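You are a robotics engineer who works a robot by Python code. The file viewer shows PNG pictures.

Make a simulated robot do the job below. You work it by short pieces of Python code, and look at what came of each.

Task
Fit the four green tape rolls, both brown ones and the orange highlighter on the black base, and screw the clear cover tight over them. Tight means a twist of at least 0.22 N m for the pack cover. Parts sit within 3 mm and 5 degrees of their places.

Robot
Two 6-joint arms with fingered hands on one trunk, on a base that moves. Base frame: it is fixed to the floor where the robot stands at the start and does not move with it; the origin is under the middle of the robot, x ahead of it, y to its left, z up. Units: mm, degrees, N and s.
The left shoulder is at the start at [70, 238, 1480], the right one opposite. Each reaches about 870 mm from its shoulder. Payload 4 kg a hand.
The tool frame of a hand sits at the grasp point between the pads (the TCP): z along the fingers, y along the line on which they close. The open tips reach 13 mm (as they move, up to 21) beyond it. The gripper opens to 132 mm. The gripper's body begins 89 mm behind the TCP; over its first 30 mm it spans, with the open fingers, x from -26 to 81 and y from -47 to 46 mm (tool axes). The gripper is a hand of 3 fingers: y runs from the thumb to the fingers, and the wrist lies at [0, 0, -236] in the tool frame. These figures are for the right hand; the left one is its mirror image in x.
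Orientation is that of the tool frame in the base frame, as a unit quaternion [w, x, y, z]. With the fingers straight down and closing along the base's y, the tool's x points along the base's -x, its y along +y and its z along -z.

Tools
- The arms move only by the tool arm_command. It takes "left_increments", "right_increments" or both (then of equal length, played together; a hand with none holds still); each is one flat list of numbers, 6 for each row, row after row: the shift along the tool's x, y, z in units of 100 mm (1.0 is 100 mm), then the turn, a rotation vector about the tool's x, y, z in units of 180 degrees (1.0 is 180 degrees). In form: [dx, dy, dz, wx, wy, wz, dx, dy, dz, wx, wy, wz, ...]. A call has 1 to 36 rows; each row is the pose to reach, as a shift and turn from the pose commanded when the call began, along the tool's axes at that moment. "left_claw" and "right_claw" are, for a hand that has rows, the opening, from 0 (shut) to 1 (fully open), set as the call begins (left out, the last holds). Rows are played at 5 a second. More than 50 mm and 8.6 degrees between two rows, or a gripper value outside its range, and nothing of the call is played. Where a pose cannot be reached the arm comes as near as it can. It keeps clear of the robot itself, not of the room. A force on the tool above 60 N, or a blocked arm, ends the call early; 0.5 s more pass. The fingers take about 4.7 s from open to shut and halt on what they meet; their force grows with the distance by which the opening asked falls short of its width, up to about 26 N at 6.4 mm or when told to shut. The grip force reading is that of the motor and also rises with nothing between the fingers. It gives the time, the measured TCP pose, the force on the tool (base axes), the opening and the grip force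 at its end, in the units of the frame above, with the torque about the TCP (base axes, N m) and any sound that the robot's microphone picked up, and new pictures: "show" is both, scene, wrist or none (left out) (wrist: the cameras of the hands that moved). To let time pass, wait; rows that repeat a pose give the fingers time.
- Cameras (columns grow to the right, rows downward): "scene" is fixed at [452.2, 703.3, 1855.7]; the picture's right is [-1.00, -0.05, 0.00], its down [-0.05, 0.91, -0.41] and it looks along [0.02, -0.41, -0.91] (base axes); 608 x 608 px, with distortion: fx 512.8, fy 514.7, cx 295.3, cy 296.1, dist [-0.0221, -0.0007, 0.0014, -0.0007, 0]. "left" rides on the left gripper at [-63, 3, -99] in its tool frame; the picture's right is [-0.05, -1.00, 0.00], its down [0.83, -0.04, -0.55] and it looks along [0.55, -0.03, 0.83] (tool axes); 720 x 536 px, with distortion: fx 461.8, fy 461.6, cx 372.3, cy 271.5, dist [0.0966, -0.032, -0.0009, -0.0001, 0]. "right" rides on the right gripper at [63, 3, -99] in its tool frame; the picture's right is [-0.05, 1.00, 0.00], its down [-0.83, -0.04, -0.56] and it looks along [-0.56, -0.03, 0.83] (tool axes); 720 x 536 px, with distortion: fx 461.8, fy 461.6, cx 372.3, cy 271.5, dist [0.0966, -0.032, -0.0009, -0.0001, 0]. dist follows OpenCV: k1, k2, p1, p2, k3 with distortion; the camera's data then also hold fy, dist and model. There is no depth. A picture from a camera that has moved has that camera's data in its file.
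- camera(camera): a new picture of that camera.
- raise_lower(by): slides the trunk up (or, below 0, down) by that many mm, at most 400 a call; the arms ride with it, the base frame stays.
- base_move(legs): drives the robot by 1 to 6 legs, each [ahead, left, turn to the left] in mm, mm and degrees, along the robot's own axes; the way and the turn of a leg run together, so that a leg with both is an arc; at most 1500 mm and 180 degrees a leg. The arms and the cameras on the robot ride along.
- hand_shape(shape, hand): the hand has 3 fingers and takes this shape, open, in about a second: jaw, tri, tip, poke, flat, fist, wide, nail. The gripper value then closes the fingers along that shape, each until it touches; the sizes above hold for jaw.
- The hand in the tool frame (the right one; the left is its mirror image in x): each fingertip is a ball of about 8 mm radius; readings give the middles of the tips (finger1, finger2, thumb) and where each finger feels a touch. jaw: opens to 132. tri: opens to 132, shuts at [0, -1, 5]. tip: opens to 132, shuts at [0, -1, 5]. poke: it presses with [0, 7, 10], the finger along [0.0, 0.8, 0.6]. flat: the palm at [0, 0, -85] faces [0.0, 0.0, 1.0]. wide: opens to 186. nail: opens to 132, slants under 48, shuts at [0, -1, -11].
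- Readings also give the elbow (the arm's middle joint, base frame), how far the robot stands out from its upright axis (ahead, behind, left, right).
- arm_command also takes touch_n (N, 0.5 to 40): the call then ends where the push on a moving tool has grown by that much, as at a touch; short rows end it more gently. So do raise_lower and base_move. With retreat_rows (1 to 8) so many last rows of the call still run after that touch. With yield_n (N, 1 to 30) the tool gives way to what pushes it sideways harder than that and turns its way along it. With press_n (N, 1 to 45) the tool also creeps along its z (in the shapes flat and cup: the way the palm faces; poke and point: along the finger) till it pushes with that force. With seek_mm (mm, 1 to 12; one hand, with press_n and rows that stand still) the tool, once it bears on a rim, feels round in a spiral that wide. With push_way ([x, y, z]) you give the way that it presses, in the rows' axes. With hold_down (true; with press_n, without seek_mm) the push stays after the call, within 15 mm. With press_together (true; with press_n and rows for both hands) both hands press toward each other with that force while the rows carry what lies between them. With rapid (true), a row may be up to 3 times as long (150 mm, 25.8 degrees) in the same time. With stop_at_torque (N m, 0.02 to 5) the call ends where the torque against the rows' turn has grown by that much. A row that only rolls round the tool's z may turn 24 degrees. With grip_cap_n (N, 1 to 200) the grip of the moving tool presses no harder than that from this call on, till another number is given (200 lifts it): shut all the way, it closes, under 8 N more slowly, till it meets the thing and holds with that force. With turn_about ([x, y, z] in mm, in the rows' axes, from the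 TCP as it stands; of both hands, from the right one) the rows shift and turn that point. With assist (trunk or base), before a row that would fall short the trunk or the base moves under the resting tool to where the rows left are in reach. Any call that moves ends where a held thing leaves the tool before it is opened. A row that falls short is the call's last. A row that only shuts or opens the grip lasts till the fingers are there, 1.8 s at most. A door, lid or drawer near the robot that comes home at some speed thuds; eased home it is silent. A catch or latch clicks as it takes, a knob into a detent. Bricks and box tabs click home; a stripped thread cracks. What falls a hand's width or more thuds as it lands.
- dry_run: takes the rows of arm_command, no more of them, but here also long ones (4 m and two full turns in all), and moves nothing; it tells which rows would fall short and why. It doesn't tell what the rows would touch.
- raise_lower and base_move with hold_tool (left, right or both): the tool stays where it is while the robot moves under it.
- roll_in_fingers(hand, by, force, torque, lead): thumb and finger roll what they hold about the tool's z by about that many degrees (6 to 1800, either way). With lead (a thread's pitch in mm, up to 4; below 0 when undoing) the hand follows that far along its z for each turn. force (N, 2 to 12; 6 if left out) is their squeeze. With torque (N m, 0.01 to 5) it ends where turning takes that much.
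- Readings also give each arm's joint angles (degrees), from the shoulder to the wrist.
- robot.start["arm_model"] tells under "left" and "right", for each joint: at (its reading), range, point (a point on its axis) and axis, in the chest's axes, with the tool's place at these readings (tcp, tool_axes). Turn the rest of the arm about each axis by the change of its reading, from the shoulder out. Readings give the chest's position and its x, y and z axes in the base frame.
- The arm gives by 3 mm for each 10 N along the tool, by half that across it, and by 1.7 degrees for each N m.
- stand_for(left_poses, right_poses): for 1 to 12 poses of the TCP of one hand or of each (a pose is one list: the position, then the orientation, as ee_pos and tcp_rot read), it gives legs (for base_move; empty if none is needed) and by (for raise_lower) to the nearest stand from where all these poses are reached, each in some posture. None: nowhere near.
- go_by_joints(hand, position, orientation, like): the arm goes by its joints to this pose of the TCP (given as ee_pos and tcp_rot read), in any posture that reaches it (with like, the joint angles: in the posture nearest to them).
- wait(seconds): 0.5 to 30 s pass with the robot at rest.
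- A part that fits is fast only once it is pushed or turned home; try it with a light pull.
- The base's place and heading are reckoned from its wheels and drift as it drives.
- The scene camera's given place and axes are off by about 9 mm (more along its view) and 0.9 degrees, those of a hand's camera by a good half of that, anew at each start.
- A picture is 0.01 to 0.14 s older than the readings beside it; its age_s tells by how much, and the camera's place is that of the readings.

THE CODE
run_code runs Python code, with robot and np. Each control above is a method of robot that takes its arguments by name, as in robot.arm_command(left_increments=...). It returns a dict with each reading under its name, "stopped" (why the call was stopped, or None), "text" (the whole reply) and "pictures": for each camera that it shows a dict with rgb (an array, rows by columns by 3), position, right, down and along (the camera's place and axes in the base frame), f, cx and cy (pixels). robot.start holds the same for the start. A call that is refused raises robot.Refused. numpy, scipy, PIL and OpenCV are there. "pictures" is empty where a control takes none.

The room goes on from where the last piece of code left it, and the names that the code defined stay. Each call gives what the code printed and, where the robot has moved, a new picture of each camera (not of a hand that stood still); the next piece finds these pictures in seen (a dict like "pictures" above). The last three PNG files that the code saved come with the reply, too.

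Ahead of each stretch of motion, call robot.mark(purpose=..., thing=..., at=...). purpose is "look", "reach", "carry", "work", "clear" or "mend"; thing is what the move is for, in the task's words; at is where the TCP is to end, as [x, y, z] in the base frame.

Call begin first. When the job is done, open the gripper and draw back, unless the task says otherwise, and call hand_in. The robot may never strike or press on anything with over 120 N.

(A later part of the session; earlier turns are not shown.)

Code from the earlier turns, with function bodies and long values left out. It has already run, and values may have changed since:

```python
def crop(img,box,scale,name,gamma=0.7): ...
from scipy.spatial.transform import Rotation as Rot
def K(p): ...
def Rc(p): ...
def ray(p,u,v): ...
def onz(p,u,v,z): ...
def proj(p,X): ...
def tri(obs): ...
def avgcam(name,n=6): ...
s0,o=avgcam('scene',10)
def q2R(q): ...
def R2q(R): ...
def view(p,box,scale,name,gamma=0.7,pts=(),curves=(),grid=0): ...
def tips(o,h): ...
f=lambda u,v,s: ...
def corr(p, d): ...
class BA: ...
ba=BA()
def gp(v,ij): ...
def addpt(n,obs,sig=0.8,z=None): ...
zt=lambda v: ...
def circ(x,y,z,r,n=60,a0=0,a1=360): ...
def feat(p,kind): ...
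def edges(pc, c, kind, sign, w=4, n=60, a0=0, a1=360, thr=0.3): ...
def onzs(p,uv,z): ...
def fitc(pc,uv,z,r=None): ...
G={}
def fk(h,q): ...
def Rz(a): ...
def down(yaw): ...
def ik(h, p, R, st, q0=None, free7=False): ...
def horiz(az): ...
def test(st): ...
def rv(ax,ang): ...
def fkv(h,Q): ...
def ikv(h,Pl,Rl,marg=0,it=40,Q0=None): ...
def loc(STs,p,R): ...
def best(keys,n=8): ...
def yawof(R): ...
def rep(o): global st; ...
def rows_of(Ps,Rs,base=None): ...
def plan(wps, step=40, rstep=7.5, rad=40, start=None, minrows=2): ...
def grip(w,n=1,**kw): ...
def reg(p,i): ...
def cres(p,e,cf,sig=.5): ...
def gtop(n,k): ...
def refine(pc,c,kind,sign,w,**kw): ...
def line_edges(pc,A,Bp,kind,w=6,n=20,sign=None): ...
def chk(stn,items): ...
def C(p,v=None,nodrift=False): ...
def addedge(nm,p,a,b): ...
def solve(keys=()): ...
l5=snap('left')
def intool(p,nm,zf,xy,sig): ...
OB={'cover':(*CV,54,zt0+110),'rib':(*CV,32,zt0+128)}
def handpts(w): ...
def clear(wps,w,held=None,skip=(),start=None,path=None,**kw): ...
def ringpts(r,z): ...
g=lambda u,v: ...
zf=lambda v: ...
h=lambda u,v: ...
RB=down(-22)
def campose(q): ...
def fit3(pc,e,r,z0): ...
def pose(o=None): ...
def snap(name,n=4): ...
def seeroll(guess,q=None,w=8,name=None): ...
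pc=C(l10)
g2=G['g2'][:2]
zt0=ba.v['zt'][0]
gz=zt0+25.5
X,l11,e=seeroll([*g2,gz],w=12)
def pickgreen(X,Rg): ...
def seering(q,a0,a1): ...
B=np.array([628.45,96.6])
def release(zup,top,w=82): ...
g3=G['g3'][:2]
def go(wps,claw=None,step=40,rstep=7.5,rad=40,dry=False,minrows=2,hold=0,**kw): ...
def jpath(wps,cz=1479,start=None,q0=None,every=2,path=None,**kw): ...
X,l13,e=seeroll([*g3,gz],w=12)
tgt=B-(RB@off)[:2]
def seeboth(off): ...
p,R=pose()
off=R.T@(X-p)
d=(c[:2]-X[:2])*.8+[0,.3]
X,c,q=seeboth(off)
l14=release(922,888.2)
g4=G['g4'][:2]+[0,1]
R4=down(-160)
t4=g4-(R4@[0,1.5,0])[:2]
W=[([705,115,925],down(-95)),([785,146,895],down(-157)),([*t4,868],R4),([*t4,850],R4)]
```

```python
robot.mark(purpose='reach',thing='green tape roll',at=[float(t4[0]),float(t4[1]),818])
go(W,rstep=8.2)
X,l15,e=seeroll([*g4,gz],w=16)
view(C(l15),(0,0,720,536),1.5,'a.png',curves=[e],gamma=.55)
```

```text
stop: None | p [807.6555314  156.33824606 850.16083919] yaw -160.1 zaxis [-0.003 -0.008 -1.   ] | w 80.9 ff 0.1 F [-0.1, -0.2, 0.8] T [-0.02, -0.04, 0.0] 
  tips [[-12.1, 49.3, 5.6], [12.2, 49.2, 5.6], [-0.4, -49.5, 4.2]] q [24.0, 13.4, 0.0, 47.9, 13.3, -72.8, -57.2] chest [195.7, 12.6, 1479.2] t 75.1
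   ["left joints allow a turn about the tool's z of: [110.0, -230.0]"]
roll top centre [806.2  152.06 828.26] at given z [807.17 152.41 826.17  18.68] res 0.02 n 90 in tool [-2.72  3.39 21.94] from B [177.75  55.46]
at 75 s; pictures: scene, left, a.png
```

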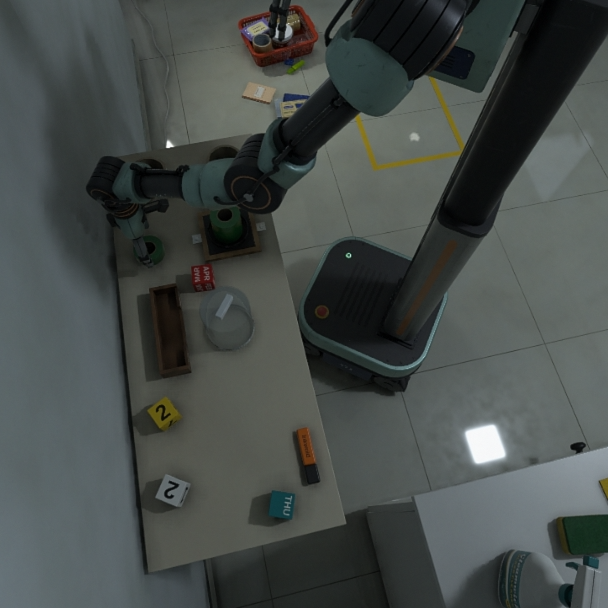

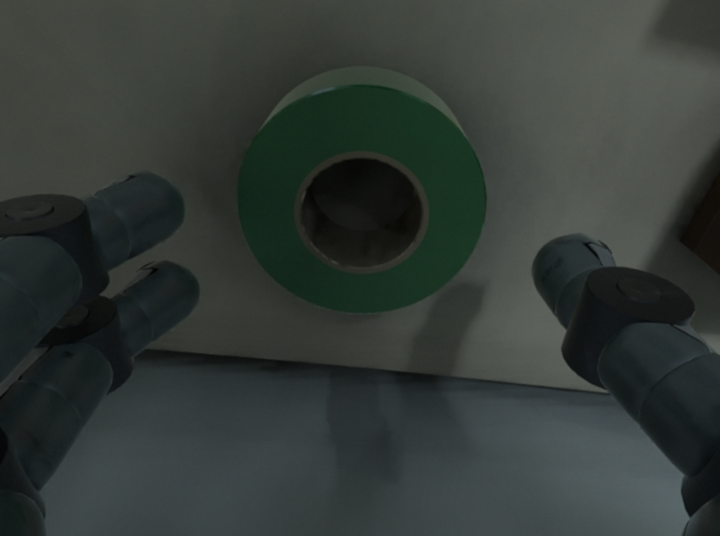

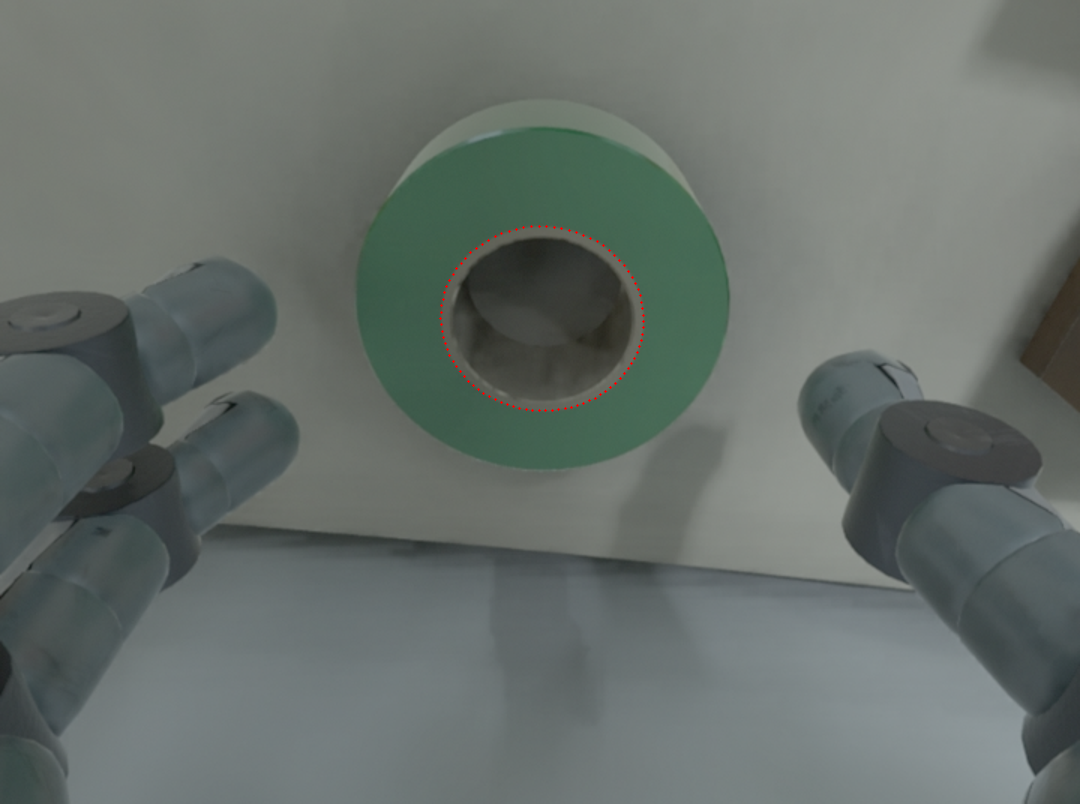

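```python
e15=e; X15=X.copy()
off=pickgreen(np.array([806.7,152.2,827.3]),R4)
# refine the hand camera's mount with this view from the other side
reg(l15,'v15'); ba.pr['v15']=(np.zeros(6),np.array([.4,.4,.6,.05,.05,.05])); ba.add('g4',[807,155],[10,10])
ba.res['l15']=cres(l15,e15,lambda v:(*v['g4'],v['zt'][0]+v['gd'][2],v['rcore'][0]))
c,e,_=refine(C(s0),[807,156,gz,16],'gray',1,3); ba.add('rs',[15.8],[1]); ba.res['s0g4']=cres(s0,e,lambda v:(*v['g4'],v['zt'][0]+v['gd'][2],v['rs'][0]),.3)
for nm,q,c0 in(('g2',l11,g2),('g3',l13,g3)):
    reg(q,'vv'+nm); ba.add(nm,c0,[10,10]); _,_,e=seeroll([*c0,gz],q=q,w=12)
    ba.res['l'+nm]=cres(q,e,lambda v,nm=nm:(*v[nm],v['zt'][0]+v['gd'][2],v['rcore'][0]))
    c,e,_=refine(C(s0),[*c0,gz,16],'gray',1,3); ba.res['s'+nm]=cres(s0,e,lambda v,nm=nm:(*v[nm],v['zt'][0]+v['gd'][2],v['rs'][0]),.3)
ba.res['h1t']=intool(l5,'h1',lambda v:v['zt'][0]+v['gd'][2],[0,1.0],[.7,.4])
solve(['B','B2','k1','Br','rcore','g4'])
```

```text
stop: None | p [806.83566432 156.73819209 817.17008454] yaw -159.9 zaxis [-0.005  0.003 -1.   ] | w 80.9 ff 0.0 F [0.2, -0.1, -0.1] T [0.0, -0.04, 0.01] 
  tips [[-12.1, 49.3, 5.6], [12.2, 49.2, 5.6], [-0.4, -49.5, 4.2]] q [29.5, 12.0, 0.0, 32.9, 11.6, -63.7, -58.8] chest [196.1, 12.6, 1479.2] t 76.2
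   ["left joints allow a turn about the tool's z of: [110.0, -230.0]"]
stop: None | p [806.64717264 156.9703009  817.08485524] yaw -159.9 zaxis [-0.005  0.003 -1.   ] | w 62.0 ff 5.9 F [-0.6, 0.1, -0.6] T [0.01, -0.01, -0.01] 
  tips [[-11.9, 40.5, 4.5], [11.9, 38.8, 5.3], [-0.3, -40.0, 3.7]] q [29.5, 12.1, 0.0, 33.0, 11.6, -63.7, -58.8] chest [196.1, 12.7, 1479.2] t 77.9
   ['left_mean force: [-0.12, 0.15, -0.01]', 'left_touch: [[-10.1, 34.1, 5.0], [9.4, 32.6, 5.4], [-0.8, -32.3, 4.2]]', "left joints allow a turn about the tool's z of: [110.0, -230.0]"]
roll top centre [806.35 152.92 826.65] at given z [807.24 153.26 825.29  18.65] res 0.03 n 90 in tool [-1.71  3.66 -9.58] from B [177.9   56.32]
roll top centre [600.28 578.86 825.95] at given z [600.4  578.86 826.17  18.31] res 0.02 n 90 in tool [-1.16  3.75 17.43] from B [-28.17 482.26]
roll top centre [558.08 694.88 826.55] at given z [557.87 694.87 826.17  18.41] res 0.03 n 90 in tool [-1.22  2.04 13.56] from B [-70.37 598.28]
left [ 1.02 -1.27  7.82  0.44  0.27  0.39] +- [0.33 0.59 0.81 0.06 0.08 0.07]
zt [800.22] +- [1.02]
gd [33.47 16.43 26.23] +- [0.09 0.05 0.5 ]
drift [ 2.21 -0.84 -0.23] +- [0.38 0.5  0.06]
B [627.16  93.67 825.68] +- [0.3  0.32 1.01]
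B2 [627.51  94.27] +- [0.54 0.48]
k1 [627.93  94.6  839.22] +- [0.45 0.43 1.03]
Br [45.61 48.03] +- [0.17 0.19]
rcore [18.33] +- [0.06]
g4 [806.12 155.17] +- [0.37 0.41]
{'gs': 1.42, 'tips_l': 0.83, 'gl1': 1.11, 'edgel3': 0.79, 'gl3': 1.08, 'l4i': 0.82, 'h1t': 0.9, 'f1': 0.85, 'f5': 1.48, 'l6ri': 1.84, 'l6ro': 1.36, 's0r': 0.78}
at 78 s; pictures: scene, left
```

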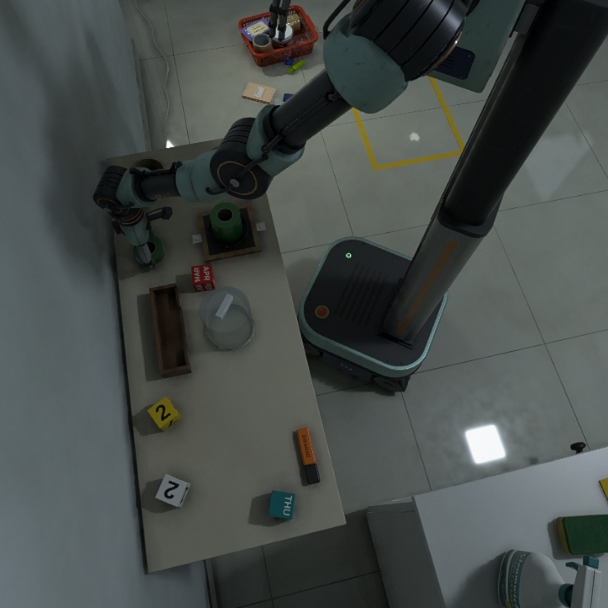

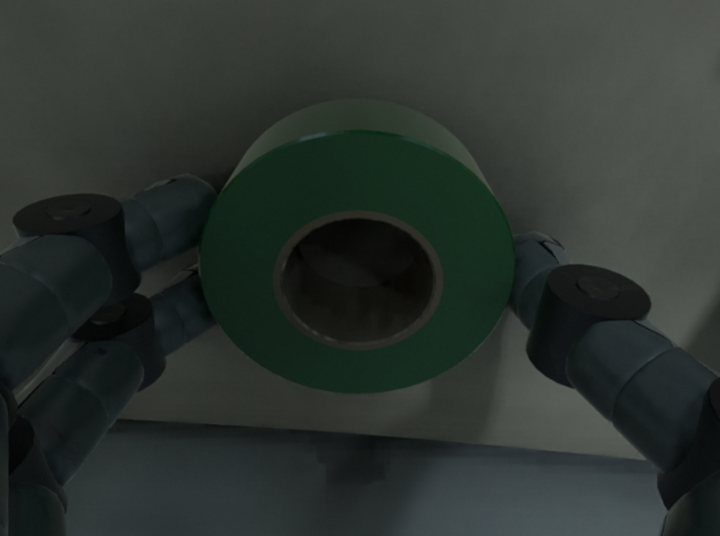

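```python
B=np.array([627.7,94.7]); p,R=pose(); X,q,e=seeroll(p+R@(off-[0,2,0])); off=R.T@(X-p)
Xs,_,_=seeroll([*B,888.2],q=l14); cs,_=seering(l14,-22-75,-22+75)
tgt=B-(R4@off)[:2]
robot.mark(purpose='carry',thing='green tape roll',at=[float(tgt[0]),float(tgt[1]),903])
W=[([p[0]-2,p[1],885],R4),([730,130,942],R4),([*tgt,945],R4),([*tgt,911],R4)]
clear(W,62,ringpts(34,16),skip=('g4',)); go(W,step=34); OB.pop('g4')
X,c,q=seeboth(off)
view(C(q),(120,0,620,400),2.5,'a.png',curves=[proj(C(q),circ(*B,z,r,90)) for z,r in((825.7,45.6),(888,33.5))],gamma=.45)
```

```text
roll top centre [805.67 154.83 826.48] at given z [805.56 154.79 826.66  18.29] res 0.02 n 90 in tool [-1.68  1.63 -9.4 ] from B [177.97  60.13]
roll top centre [627.38  96.75 888.51] at given z [627.24  96.8  888.2   18.38] res 0.02 n 90 in tool [ 0.3   0.78 33.21] from B [-0.32  2.05]
ring [627.88  95.32 825.68  45.61] 0.12 26
clear {'tray0': (22, [807.0, 157.0, 821.0]), 'stack': (6, [629.0, 97.0, 911.0]), 'wall': 15}
stop: None | p [627.34935847  95.40719132 910.68912126] yaw -160.0 zaxis [ 0.003  0.005 -1.   ] | w 62.1 ff 5.5 F [-0.1, -0.9, -0.2] T [0.03, 0.03, 0.02] 
  tips [[-11.9, 40.5, 4.5], [11.9, 38.8, 5.3], [-0.3, -40.0, 3.7]] q [-8.5, 0.1, 0.0, 102.0, -0.2, -93.4, -47.6] chest [195.7, 12.9, 1479.2] t 80.5
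   ['left_touch: [[-9.7, 33.8, 5.9], [8.6, 33.3, 4.6], [-1.0, -32.4, 3.2]]', "left joints allow a turn about the tool's z of: [120.0, -220.0]"]
roll top centre [625.85  93.08 920.59] at given z [626.19  93.21 920.08  18.45] res 0.09 n 90 in tool [-2.16  1.64 -9.92] from B [-1.85 -1.62]
ring [626.38  92.89 825.68  45.61] 0.03 13
offset [-0.53  0.18]
at 80 s; pictures: scene, left, a.png
```

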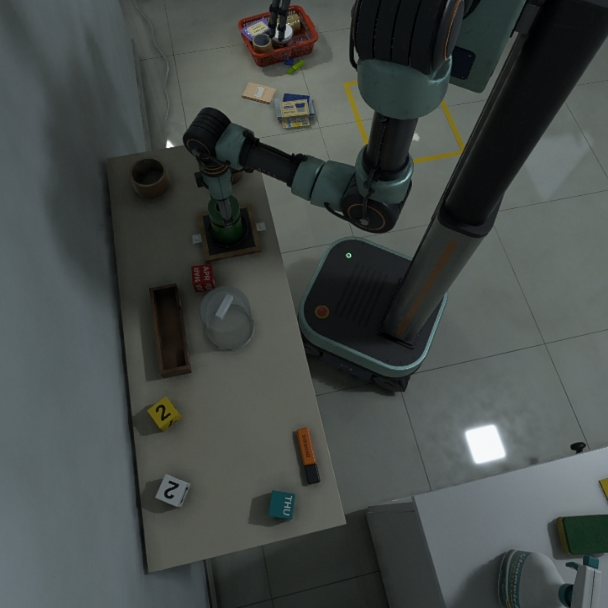

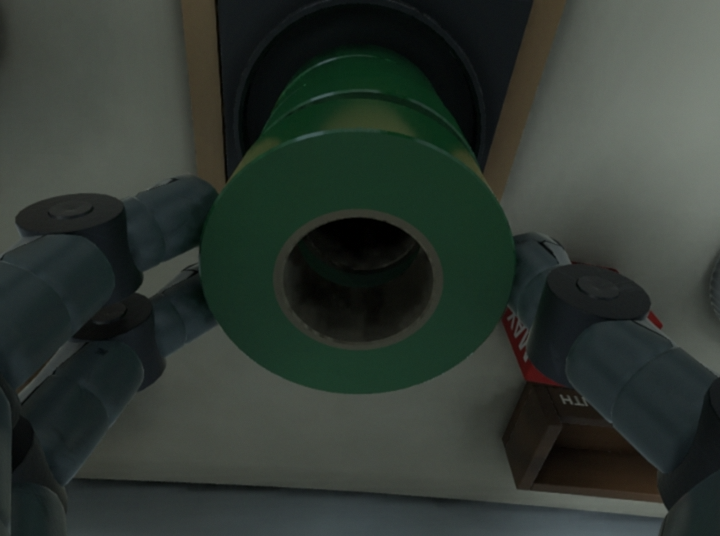

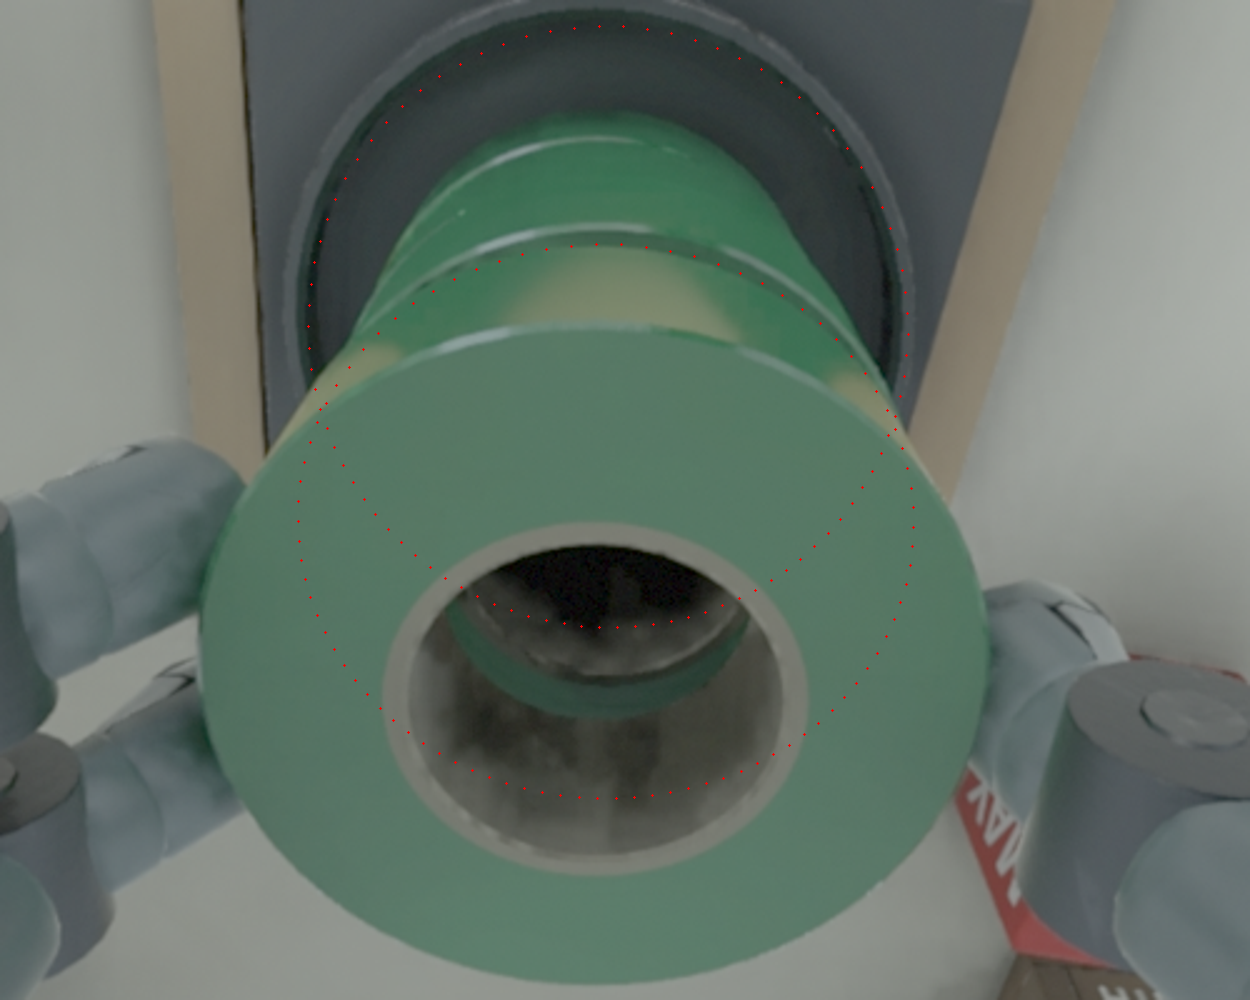

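```python
l16=q
def seering(q,a0,a1,c0=None):
    pc=C(q); c=[*(B if c0 is None else c0),ba.v['B'][2],ba.v['Br'][0]]
    for w in(5,2): e=edges(pc,c,'gray',1,w,n=40,a0=a0,a1=a1); c,_=fitc(pc,e,c[2],c[3])
    print('ring',c.round(2),round(_,2),len(e)); return c,e
c,er=seering(l16,-160-85,-160+85,[626,93])
reg(l16,'v16'); ba.pr['v16']=(np.zeros(6),np.array([.4,.4,.4,.05,.05,.05])); ba.res['l16r']=cres(l16,er,lambda v:(*v['B2'],v['B'][2],v['Br'][0]),.6)
solve(['B2','B']); B=ba.v['B2'].copy()
def seeboth(off):
    p,R=pose(); q=snap('left',8); X,q,e=seeroll(p+R@off,q=q); y=yawof(R); c,er=seering(q,y-80,y+80)
    print('offset',(X[:2]-c[:2]).round(2)); return X,c,q
X,c,q=seeboth(off)
p,R=pose(); off=R.T@(X-p); d=(c[:2]-X[:2]+[0,.5])*.7; assert np.linalg.norm(d)<2
go([([p[0]+d[0],p[1]+d[1],905],R),([p[0]+d[0],p[1]+d[1],900],R)],step=3,touch_n=1.5)
X,c,q=seeboth(off)
```

```text
ring [626.33  92.72 825.68  45.61] 0.08 35
left [ 1.29 -1.3   8.09  0.42  0.28  0.41] +- [0.29 0.58 0.79 0.06 0.08 0.07]
zt [800.] +- [1.01]
gd [33.46 16.42 26.27] +- [0.09 0.05 0.5 ]
drift [ 2.19 -0.8  -0.24] +- [0.38 0.5  0.06]
B2 [626.9   93.76] +- [0.35 0.33]
B [626.82  93.45 825.21] +- [0.25 0.25 0.99]
{'gs': 1.41, 'tips_l': 0.76, 'gl1': 1.06, 'edgel3': 0.81, 'gl3': 1.04, 'l4i': 0.82, 'f1': 0.86, 'f5': 1.44, 'l6ri': 1.92, 'l6ro': 1.35, 's0r': 0.81}
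roll top centre [625.9   93.41 920.34] at given z [626.08  93.48 920.08  18.39] res 0.08 n 90 in tool [-2.    1.34 -9.67] from B [-1.   -0.34]
ring [626.5   93.15 825.21  45.72] 0.07 35
offset [-0.6   0.27]
stop: stopped in row 6 (left hand): the force on the tool changed by as much as was asked; the commanded pose now lies on the row's line, as far along as the tool got | p [628.79148108  95.53719196 903.32168374] yaw -160.0 zaxis [ 0.003  0.006 -1.   ] | w 62.1 ff 5.8 F [-0.2, -0.4, -0.4] T [-0.02, 0.01, -0.01] 
  tips [[-11.9, 40.5, 4.5], [11.9, 38.8, 5.3], [-0.3, -40.0, 3.7]] q [-8.2, 0.2, 0.0, 100.0, -0.2, -91.7, -47.6] chest [194.3, 13.8, 1480.5] t 82.2
   ['left_touch: [[-9.9, 34.4, 4.8], [9.7, 33.4, 4.5], [-0.6, -33.2, 4.5]]', "left joints allow a turn about the tool's z of: [120.0, -220.0]", "stopped in row 6 (left hand): the force on the tool changed by as much as was asked; the commanded pose now lies on the row's line, as far along as the tool got"]
roll top centre [627.79  93.8  912.61] at given z [627.54  93.7  912.97  18.25] res 0.02 n 90 in tool [-1.49  1.25 -9.3 ] from B [0.89 0.04]
ring [627.39  94.24 825.21  45.72] 0.15 36
offset [ 0.4  -0.44]
at 82 s; pictures: scene, left
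```

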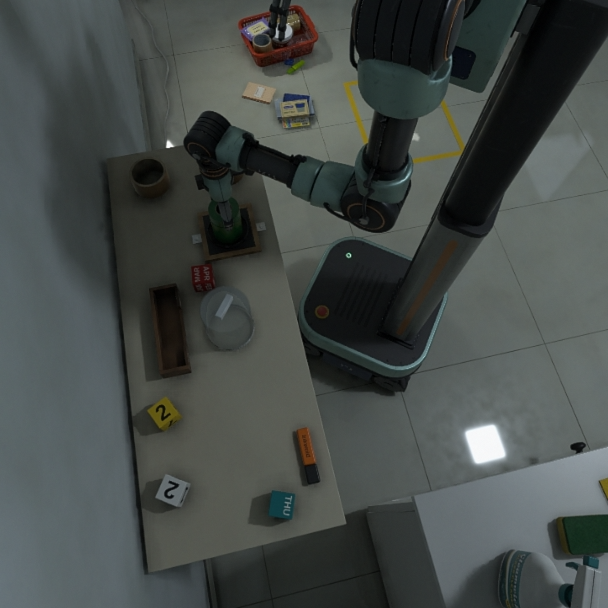

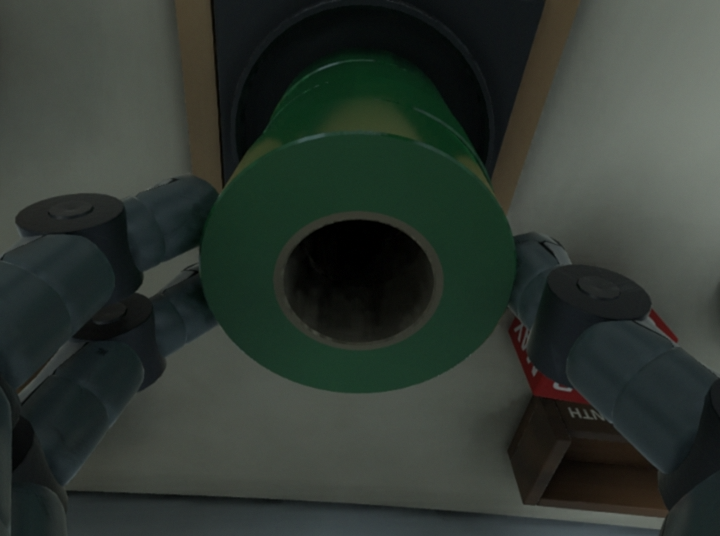

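```python
l17=release(942,912.5,w=80); OB['stack']=(*B,36,913)
zt0=ba.v['zt'][0]; sc0=C(s0)
for n in('b1','b2'): G[n]=refine(sc0,[G[n][0],G[n][1],zt0+49,38],'gray',1,3)[0]; print(G[n])
b1=G['b1'][:2]; tb=b1-(R4@[0,.7,0])[:2]
W=[([640,-10,940],R4),([*tb,905],R4),([*tb,878],R4)]
clear(W+[([*tb,840],R4)],104,skip=('b1',)); jpath(W,every=0)
robot.mark(purpose='reach',thing='brown tape roll',at=[float(tb[0]),float(tb[1]),840])
go(W,claw=106,step=34)
l18=snap('left',6); pc=C(l18)
view(pc,(0,0,720,536),2,'a.png',curves=[proj(pc,circ(*b1,z,r,90)) for z,r in((849,38),(849,43.5),(800,43.5))],gamma=.5)
```

```text
stop: None | p [628.42609805  96.5903304  902.40475168] yaw -160.1 zaxis [ 0.003  0.005 -1.   ] | w 78.5 ff 0.1 F [-0.2, 0.2, -0.1] T [0.02, -0.02, -0.01] 
  tips [[-11.8, 47.3, 4.7], [11.6, 48.2, 4.7], [-0.5, -48.2, 3.9]] q [-8.3, 0.3, 0.0, 100.2, -0.1, -91.7, -47.6] chest [194.2, 13.8, 1480.5] t 83.4
   ['left_mean force: [0.13, -0.18, 0.2]', "left joints allow a turn about the tool's z of: [120.0, -220.0]"]
stop: None | p [628.34468168  95.21002237 942.31403982] yaw -160.0 zaxis [ 0.006  0.003 -1.   ] | w 78.6 ff 0.0 F [0.2, 0.3, -0.4] T [-0.02, 0.02, 0.01] 
  tips [[-11.8, 47.3, 4.7], [11.6, 48.2, 4.7], [-0.5, -48.2, 3.9]] q [-8.2, 0.2, 0.0, 107.3, -0.2, -98.8, -47.6] chest [194.2, 13.8, 1480.5] t 84.7
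   ["left joints allow a turn about the tool's z of: [120.0, -220.0]"]
roll top centre [627.46  94.05 912.7 ] at given z [627.55  94.09 912.5   18.36] res 0.02 n 90 in tool [-1.42  0.82 29.61] from B [0.56 0.3 ]
ring [627.29  93.7  825.21  45.72] 0.13 29
offset [0.17072447 0.34795003]
[649.18608463 -85.57494315 849.00124176  37.72973526]
[831.91355295 -40.53881936 849.00124176  37.73786246]
clear {'stack': (11, [639.0, -4.0, 937.0]), 'wall': 205}
rows 8 min [ -7. -21.  69. -20. -99. -50.] max [ 11.  -2. 106.  -2. -81. -41.] err 0.0
Traceback (most recent call last):
  File "code49", line 8, in <module>
    go(W,claw=106,step=34)
    ~~^^^^^^^^^^^^^^^^^^^^
  File "code39", line 6, in go
    if 'every row is in reach' not in t: raise RuntimeError(t)
                                         ^^^^^^^^^^^^^^^^^^^^^
RuntimeError: left hand would fall short: row 4, 5, 6, 7, 8, 9 (row 4: the arm would meet the robot's body; short by 32.0 mm and 0.0 degrees; no clear posture reaches the last pose from here; it does with the base -71.0 mm ahead and -71.0 to the left; it does with the tool turned by [-27.0, 13.0, 0.0] degrees about the base axes; with assist the robot looks for a place from which the rows are in reach)
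left fingertips at the last pose, as now bent (base frame): [[654.0, -134.0, 873.0], [677.0, -127.0, 873.0], [633.0, -40.0, 873.0]]
at 85 s; pictures: scene, left
```

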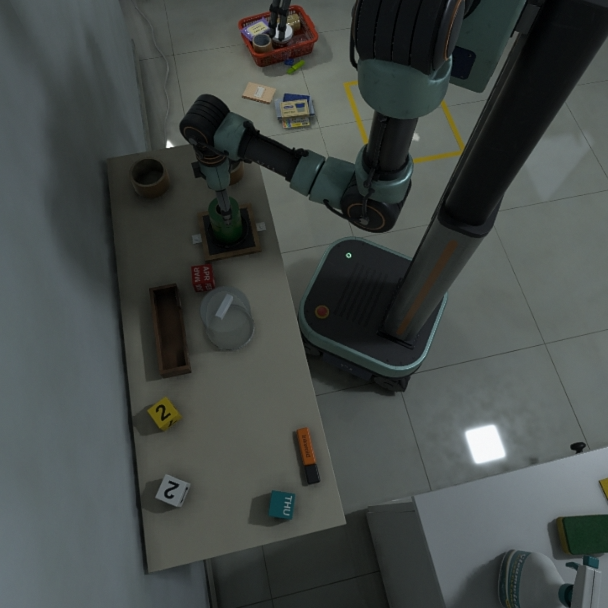

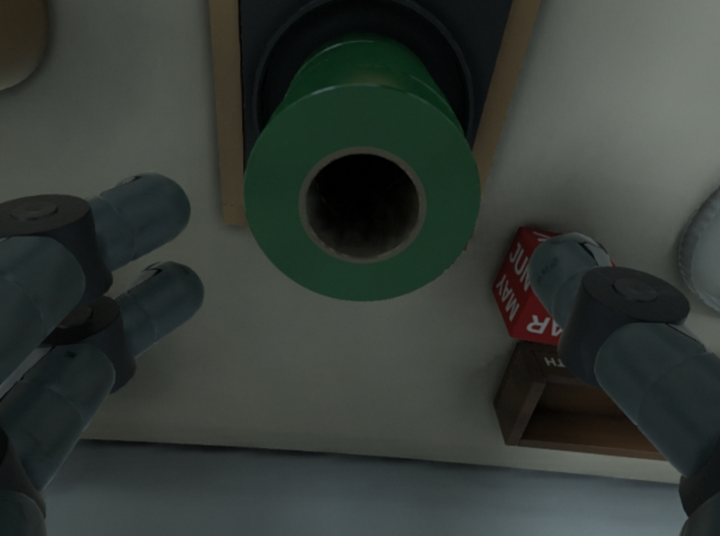

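```python
def tilt(yaw,t): return down(yaw)@Rot.from_euler('y',t,degrees=True).as_matrix()
def dry(W,**kw):
    b=pose(); Ps,Rs=plan(W,start=b,**kw); return robot.dry_run(left_increments=rows_of(Ps,Rs,b))['text'].split('\n')[0][:150]
for yaw in(-112,-135):
  for t in(-10,-15,-20,-25):
    Rt=tilt(yaw,t)
    W=[([640,20,945],Rt),([*tb,895],Rt),([*tb,840],Rt)]
    print(yaw,t,Rt[:,2].round(2),dry(W)); jpath(W,every=0)
b2=G['b2'][:2]
print(dry([([740,20,950],R4),([*b2,950],R4)]))
print(dry([([740,20,950],R4),([*b2,950],R4),([*b2,840],R4)]))
```

```text
-112 -10 [-0.07 -0.16 -0.98] left hand would fall short: row 10, 11, 12, 13 (row 10: the arm would meet the robot's body; short by 39.0 mm and 0.0 degrees; no clear posture reache
rows 13 min [  -7.  -15.   62.   -5. -100.  -45.] max [ 12.   0. 106.   5. -74.   4.] err 0.0
-112 -15 [-0.1  -0.24 -0.97] left hand would fall short: row 10, 11, 12, 13 (row 10: the arm would meet the robot's body; short by 6.0 mm and 0.0 degrees; no clear posture reaches
rows 13 min [  -7.  -12.   62.    1. -100.  -45.] max [ 12.   0. 106.  14. -74.   2.] err 0.0
-112 -20 [-0.13 -0.32 -0.94] every row is in reach
rows 13 min [  -7.  -10.   62.    1. -101.  -45.] max [ 12.   3. 106.  23. -74.   3.] err 0.0
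-112 -25 [-0.16 -0.39 -0.91] every row is in reach
rows 14 min [  -7.   -7.   60.    2. -101.  -45.] max [ 12.   6. 106.  30. -73.   2.] err 0.0
-135 -10 [-0.12 -0.12 -0.98] left hand would fall short: row 7, 8, 9, 10 (row 7: the arm would meet the robot's body; short by 39.0 mm and 0.0 degrees; no clear posture reaches th
rows 10 min [  -7.  -15.   57.   -5. -102.  -45.] max [ 16.  -0. 106.   4. -77. -18.] err 0.0
-135 -15 [-0.18 -0.18 -0.97] left hand would fall short: row 7, 8, 9, 10 (row 7: the arm would meet the robot's body; short by 5.0 mm and 0.0 degrees; no clear posture reaches the
rows 10 min [  -7.  -12.   55.    1. -103.  -45.] max [ 18.   0. 106.  13. -78. -19.] err 0.0
-135 -20 [-0.24 -0.24 -0.94] every row is in reach
rows 11 min [  -7.   -9.   51.    1. -104.  -45.] max [ 20.   2. 106.  19. -78. -20.] err 0.0
-135 -25 [-0.3  -0.3  -0.91] every row is in reach
rows 11 min [  -7.   -7.   46.    2. -104.  -45.] max [ 22.   4. 106.  27. -78. -20.] err 0.0
every row is in reach
left hand would fall short: row 9, 10, 11 (row 9: the arm is stretched; short by 27.0 mm and 0.0 degrees; the last pose is in reach with the trunk mov
at 85 s; pictures: scene
```

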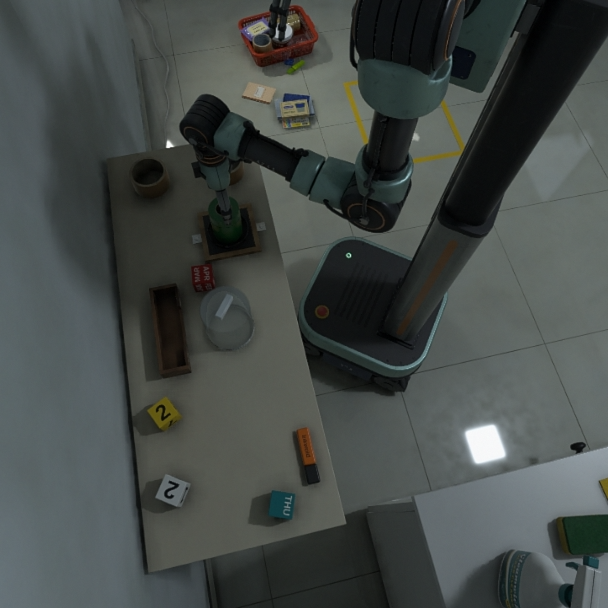

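```python
RT=tilt(-135,-20); BO=np.array([0,.7,4.7])
tb=(np.r_[b1,0]-RT@BO)[:2]; tB=(np.r_[B,0]-RT@BO)[:2]
W=[([638,15,950],tilt(-140,-17)),([*tb,915],RT),([*tb,880],RT)]
clear(W+[([*tb,840],RT)],104,skip=('b1',)); print(dry(W+[([*tb,840],RT),([*tb,900],RT),([640,-10,975],RT),([*tB,980],RT),([*tB,855],RT)],step=48))
robot.mark(purpose='reach',thing='brown tape roll',at=[float(tb[0]),float(tb[1]),840])
go(W,claw=106,step=34)
l18=snap('left',6); pc=C(l18)
view(pc,(0,0,720,536),2,'a.png',curves=[proj(pc,circ(*b1,z,r,90)) for z,r in((849,38),(849,43.5),(800,38))],gamma=.5)
```

```text
clear {'stack': (17, [632.0, 68.0, 945.0]), 'wall': 152}
left hand would fall short: row 7 (row 7: the arm would meet the robot's body; short by 8.0 mm and 0.0 degrees; another posture of the arm reaches the
Traceback (most recent call last):
  File "code51", line 6, in <module>
    go(W,claw=106,step=34)
    ~~^^^^^^^^^^^^^^^^^^^^
  File "code39", line 6, in go
    if 'every row is in reach' not in t: raise RuntimeError(t)
                                         ^^^^^^^^^^^^^^^^^^^^^
RuntimeError: left hand would fall short: row 8, 9 (row 8: the arm would meet the robot's body; short by 5.0 mm and 0.0 degrees; another posture of the arm reaches the last pose; with assist the robot looks for a place from which the rows are in reach)
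left fingertips at the last pose, as now bent (base frame): [[674.0, -127.0, 879.0], [691.0, -112.0, 871.0], [615.0, -51.0, 876.0]]
at 85 s; pictures: scene
```

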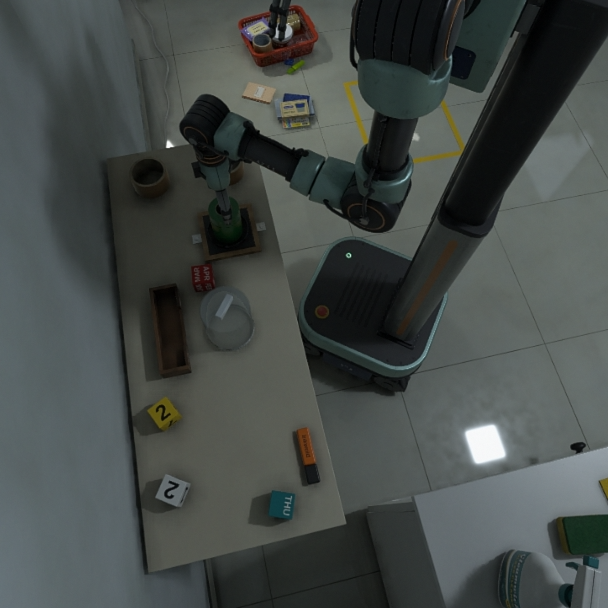

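```python
RT=tilt(-124,-22)
tb=(np.r_[b1,0]-RT@BO)[:2]; tB=(np.r_[B,0]-RT@BO)[:2]
W=[([638,15,948],tilt(-130,-19)),([tb[0],tb[1]+4,902],RT),([*tb,880],RT)]
clear(W+[([*tb,840],RT)],104,skip=('b1',)); t=dry(W+[([*tb,840],RT),([*tb,885],RT),([640,-10,975],RT),([*tB,980],RT),([*tB,855],RT)],step=48); print(t)
assert t.startswith('every')
robot.mark(purpose='reach',thing='brown tape roll',at=[float(tb[0]),float(tb[1]),840])
go(W,claw=106,step=34)
l18=snap('left',6); pc=C(l18)
view(pc,(0,0,720,536),2,'a.png',curves=[proj(pc,circ(*b1,z,r,90)) for z,r in((849,38),(849,43.5),(800,38))],gamma=.5)
```

```text
clear {'stack': (16, [632.0, 68.0, 944.0]), 'wall': 152}
every row is in reach
stop: None | p [649.63289469 -84.41862895 879.2048141 ] yaw -124.2 zaxis [-0.212 -0.312 -0.926] | w 105.3 ff 0.2 F [-1.1, 1.1, 0.0] T [0.0, 0.03, 0.01] 
  tips [[-11.7, 61.2, 5.4], [12.5, 60.8, 5.2], [0.0, -61.5, 3.8]] q [13.1, -8.4, 0.0, 67.7, 13.8, -84.8, -11.4] chest [195.1, 13.3, 1480.2] t 87.2
   ["left joints allow a turn about the tool's z of: [160.0, -180.0]"]
at 87 s; pictures: scene, left, a.png
```

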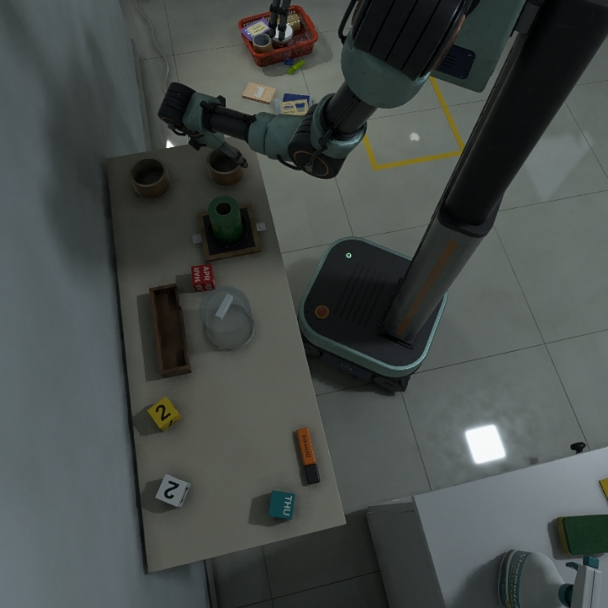

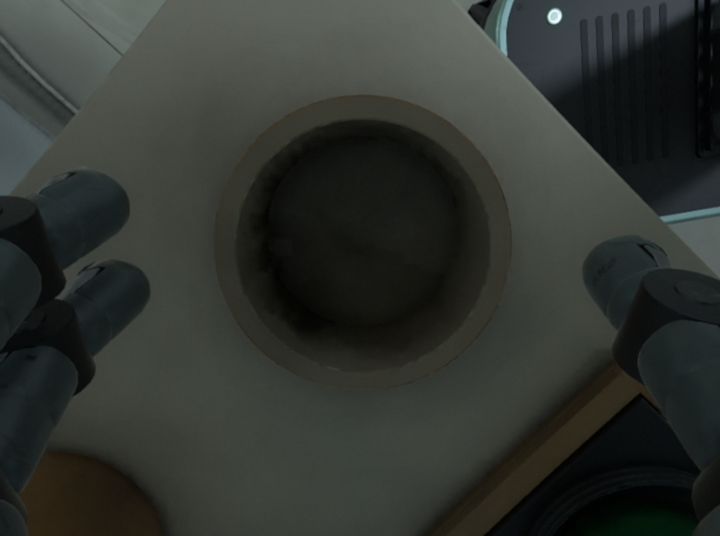

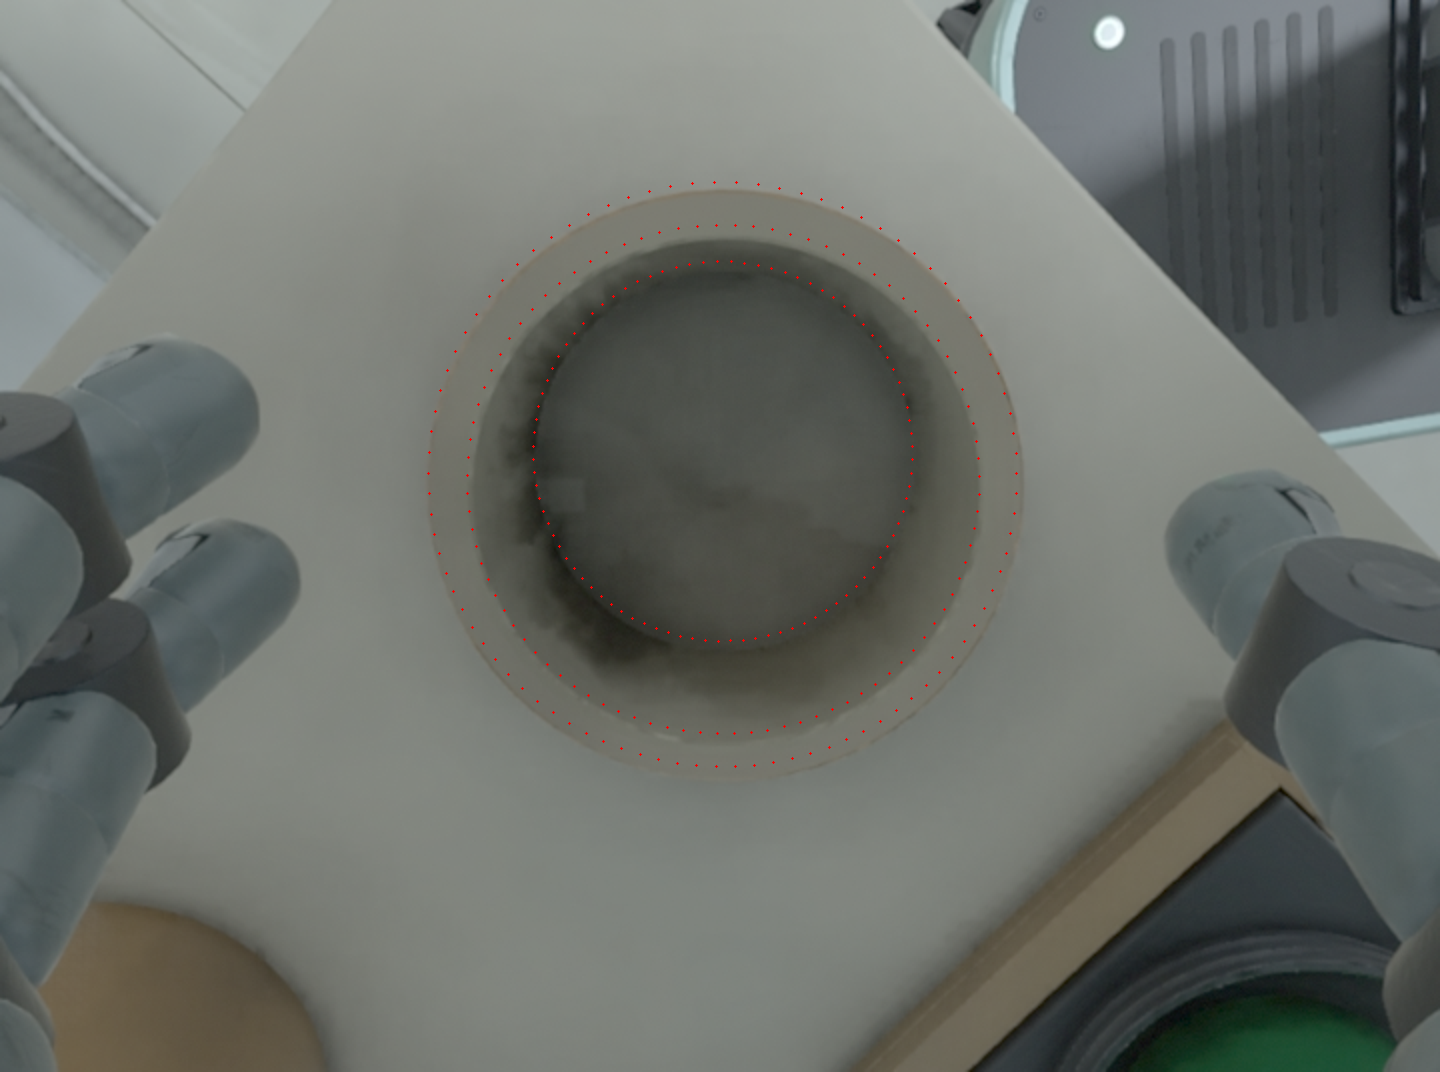

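```python
c,e,res=refine(pc,[*b1,849,37.6],'gray',1,10,n=90); print(c,res,len(e))
def ridge(pc,c,w=4,n=90,a0=0,a1=360):
    return edges(pc,c,'brown',-1,w,n,a0,a1)
e2=ridge(pc,[*c[:3],44.2]); c2,res=fitc(pc,e2,849); print(c2,res,len(e2))
RBI=c[3]; assert np.linalg.norm(c[:2]-b1)<4
tb=(np.r_[c[:2],0]-RT@BO)[:2]
go([([*tb,860],RT),([*tb,837],RT)],step=18,claw=96)
def seebrown(guess,q=None,w=8):
    q=q or snap('left',6); pc=C(q); c,e,res=refine(pc,[*guess,RBI],'gray',1,w,n=90); X=fit3(pc,e,RBI,guess[2]); p,R=q['pose']
    print('brown top centre',X.round(2),'at given z',c.round(2),'res',round(res,2),'n',len(e),'from tcp',(X-p).round(2),'from B',(X[:2]-B).round(2)); return X,q,e
X,q,e=seebrown(c[:3]); p,R=pose(); print('lateral',X[:2]-(p+R@BO)[:2])
assert np.linalg.norm(X[:2]-(p+R@BO)[:2])<3
grip(80,grip_cap_n=6)
X,q,e=seebrown(c[:3]); view(C(q),(0,0,720,536),1.5,'a.png',curves=[e],gamma=.5)
```

```text
[649.72706715 -83.94453767 849.          37.7626325 ] 0.053007231789926834 81
[649.75205838 -83.94683736 849.          44.42038206] 0.023471293813170035 90
stop: None | p [650.52666601 -80.85873583 837.81432299] yaw -123.7 zaxis [-0.208 -0.314 -0.926] | w 93.2 ff 0.1 F [0.1, -0.3, 0.5] T [0.04, 0.01, 0.03] 
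  tips [[-11.7, 54.7, 4.4], [11.7, 57.0, 5.8], [-0.6, -56.7, 3.7]] q [16.0, -7.2, 0.0, 55.7, 15.5, -75.9, -13.5] chest [195.0, 13.4, 1480.2] t 88.7
   ["left joints allow a turn about the tool's z of: [150.0, -180.0]"]
brown top centre [649.78 -83.38 850.1 ] at given z [649.89 -83.2  849.    38.2 ] res 0.02 n 76 from tcp [-0.74 -2.52 12.29] from B [  22.88 -177.13]
lateral [-0.34965144 -0.65759718]
stop: None | p [650.42884449 -81.03367645 837.61868638] yaw -123.7 zaxis [-0.208 -0.314 -0.926] | w 82.5 ff 6.0 F [0.8, 0.1, -0.9] T [-0.03, 0.01, 0.01] 
  tips [[-12.3, 48.0, 4.4], [12.8, 48.4, 5.4], [0.1, -52.1, 3.8]] q [16.0, -7.2, 0.0, 55.7, 15.5, -75.9, -13.5] chest [195.1, 13.3, 1480.2] t 89.8
   ['left_mean force: [-0.15, -0.13, 0.2]', 'left_touch: [[-9.8, 41.7, 4.9], [11.9, 42.5, 5.6], [-0.2, -46.1, 4.7]]', "left joints allow a turn about the tool's z of: [150.0, -180.0]"]
brown top centre [648.14 -82.41 850.05] at given z [648.23 -82.22 849.    38.18] res 0.01 n 78 from tcp [-2.29 -1.38 12.43] from B [  21.24 -176.17]
at 90 s; pictures: scene, left, a.png
```

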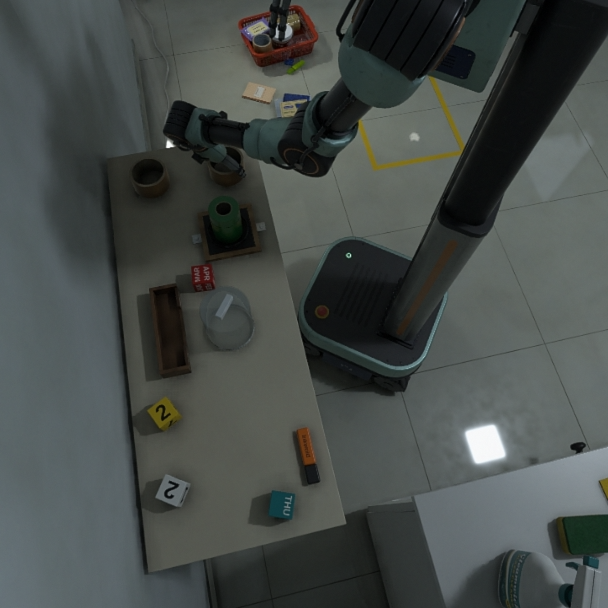

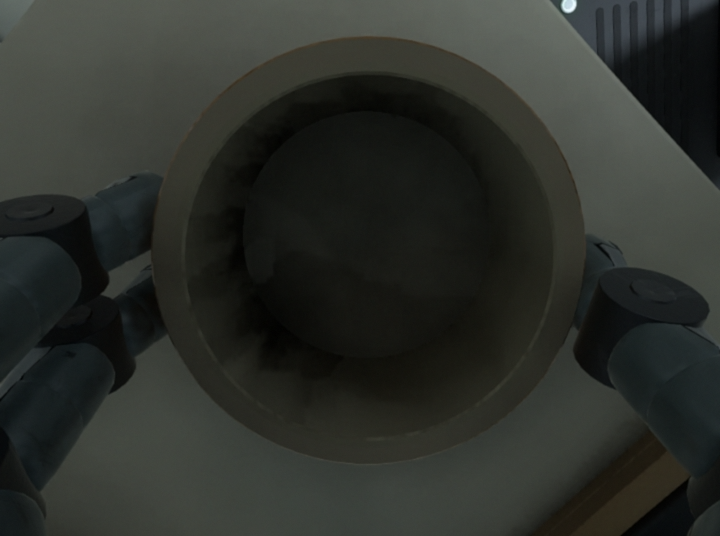

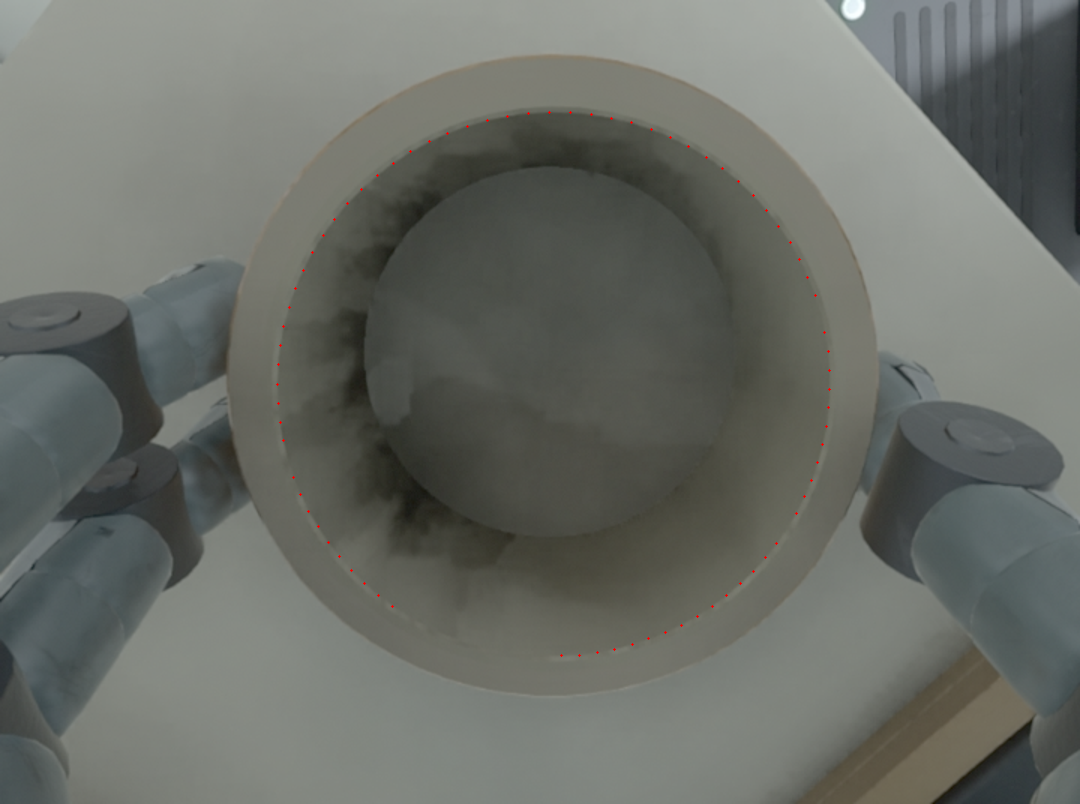

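```python
l19=q; p,R=pose(); off=R.T@(X-p); RH=R; tB=B-(RH@off)[:2]
cb,eb,_=refine(C(l19),[*X[:2],800.5,RBI],'gray',-1,4,n=90); print('bottom',cb,_); offb=R.T@(cb[:3]-p)
robot.mark(purpose='carry',thing='brown tape roll',at=[float(tB[0]),float(tB[1]),852])
W=[([p[0],p[1]+2,890],RH),([642,-25,975],RH),([*tB,985],RH),([*tB,961],RH)]
held=np.c_[(circ(*X[:2],800,44.4,16)-p)@R,np.zeros(16)]
clear(W,83,held,skip=('b1',)); go(W,step=32); OB.pop('b1')
p,R=pose(); q=snap('left',8); X,q,e=seebrown(p+R@off,q=q); gb=p+R@offb
cb,eb,_=refine(C(q),[*gb,RBI],'gray',1,5,n=90); print('bottom expected',gb,'seen',cb,_,len(eb))
Xg,_,eg=seeroll([*B,912.6],q=q)
view(C(q),(100,0,640,500),2.2,'a.png',curves=[e,proj(C(q),circ(*gb,RBI)),eg],gamma=.45)
```

```text
bottom [648.38152991 -82.04374426 800.5         38.50940183] 0.03351891008365726
clear {'stack': (13, [629.0, 95.0, 961.0]), 'wall': 136}
stop: None | p [628.4841333   93.36127525 961.57328737] yaw -123.8 zaxis [-0.21  -0.315 -0.926] | w 82.2 ff 5.5 F [0.3, -0.3, -0.3] T [0.03, 0.03, 0.02] 
  tips [[-12.3, 48.0, 4.4], [12.8, 48.4, 5.4], [0.3, -51.1, 4.4]] q [-5.2, 18.2, 0.0, 102.1, 40.6, -98.6, -4.7] chest [195.0, 13.7, 1480.2] t 92.4
   ['left_touch: [[-10.0, 41.2, 4.9], [10.5, 42.0, 6.2], [-0.5, -46.3, 3.9]]', "left joints allow a turn about the tool's z of: [160.0, -170.0]"]
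brown top centre [626.2   91.99 973.99] at given z [626.2   91.99 974.01  37.75] res 0.01 n 64 from tcp [-2.28 -1.37 12.41] from B [-0.7  -1.76]
bottom expected [626.37981809  92.29219588 924.45944171] seen [626.13330213  92.46807695 924.45944171  37.16940656] 0.23941792586198218 48
roll top centre [627.97  94.37 912.19] at given z [627.95  94.32 912.6   18.29] res 0.03 n 90 in tool [19.2  -1.02 45.5 ] from B [1.07 0.62]
at 92 s; pictures: scene, left, a.png
```

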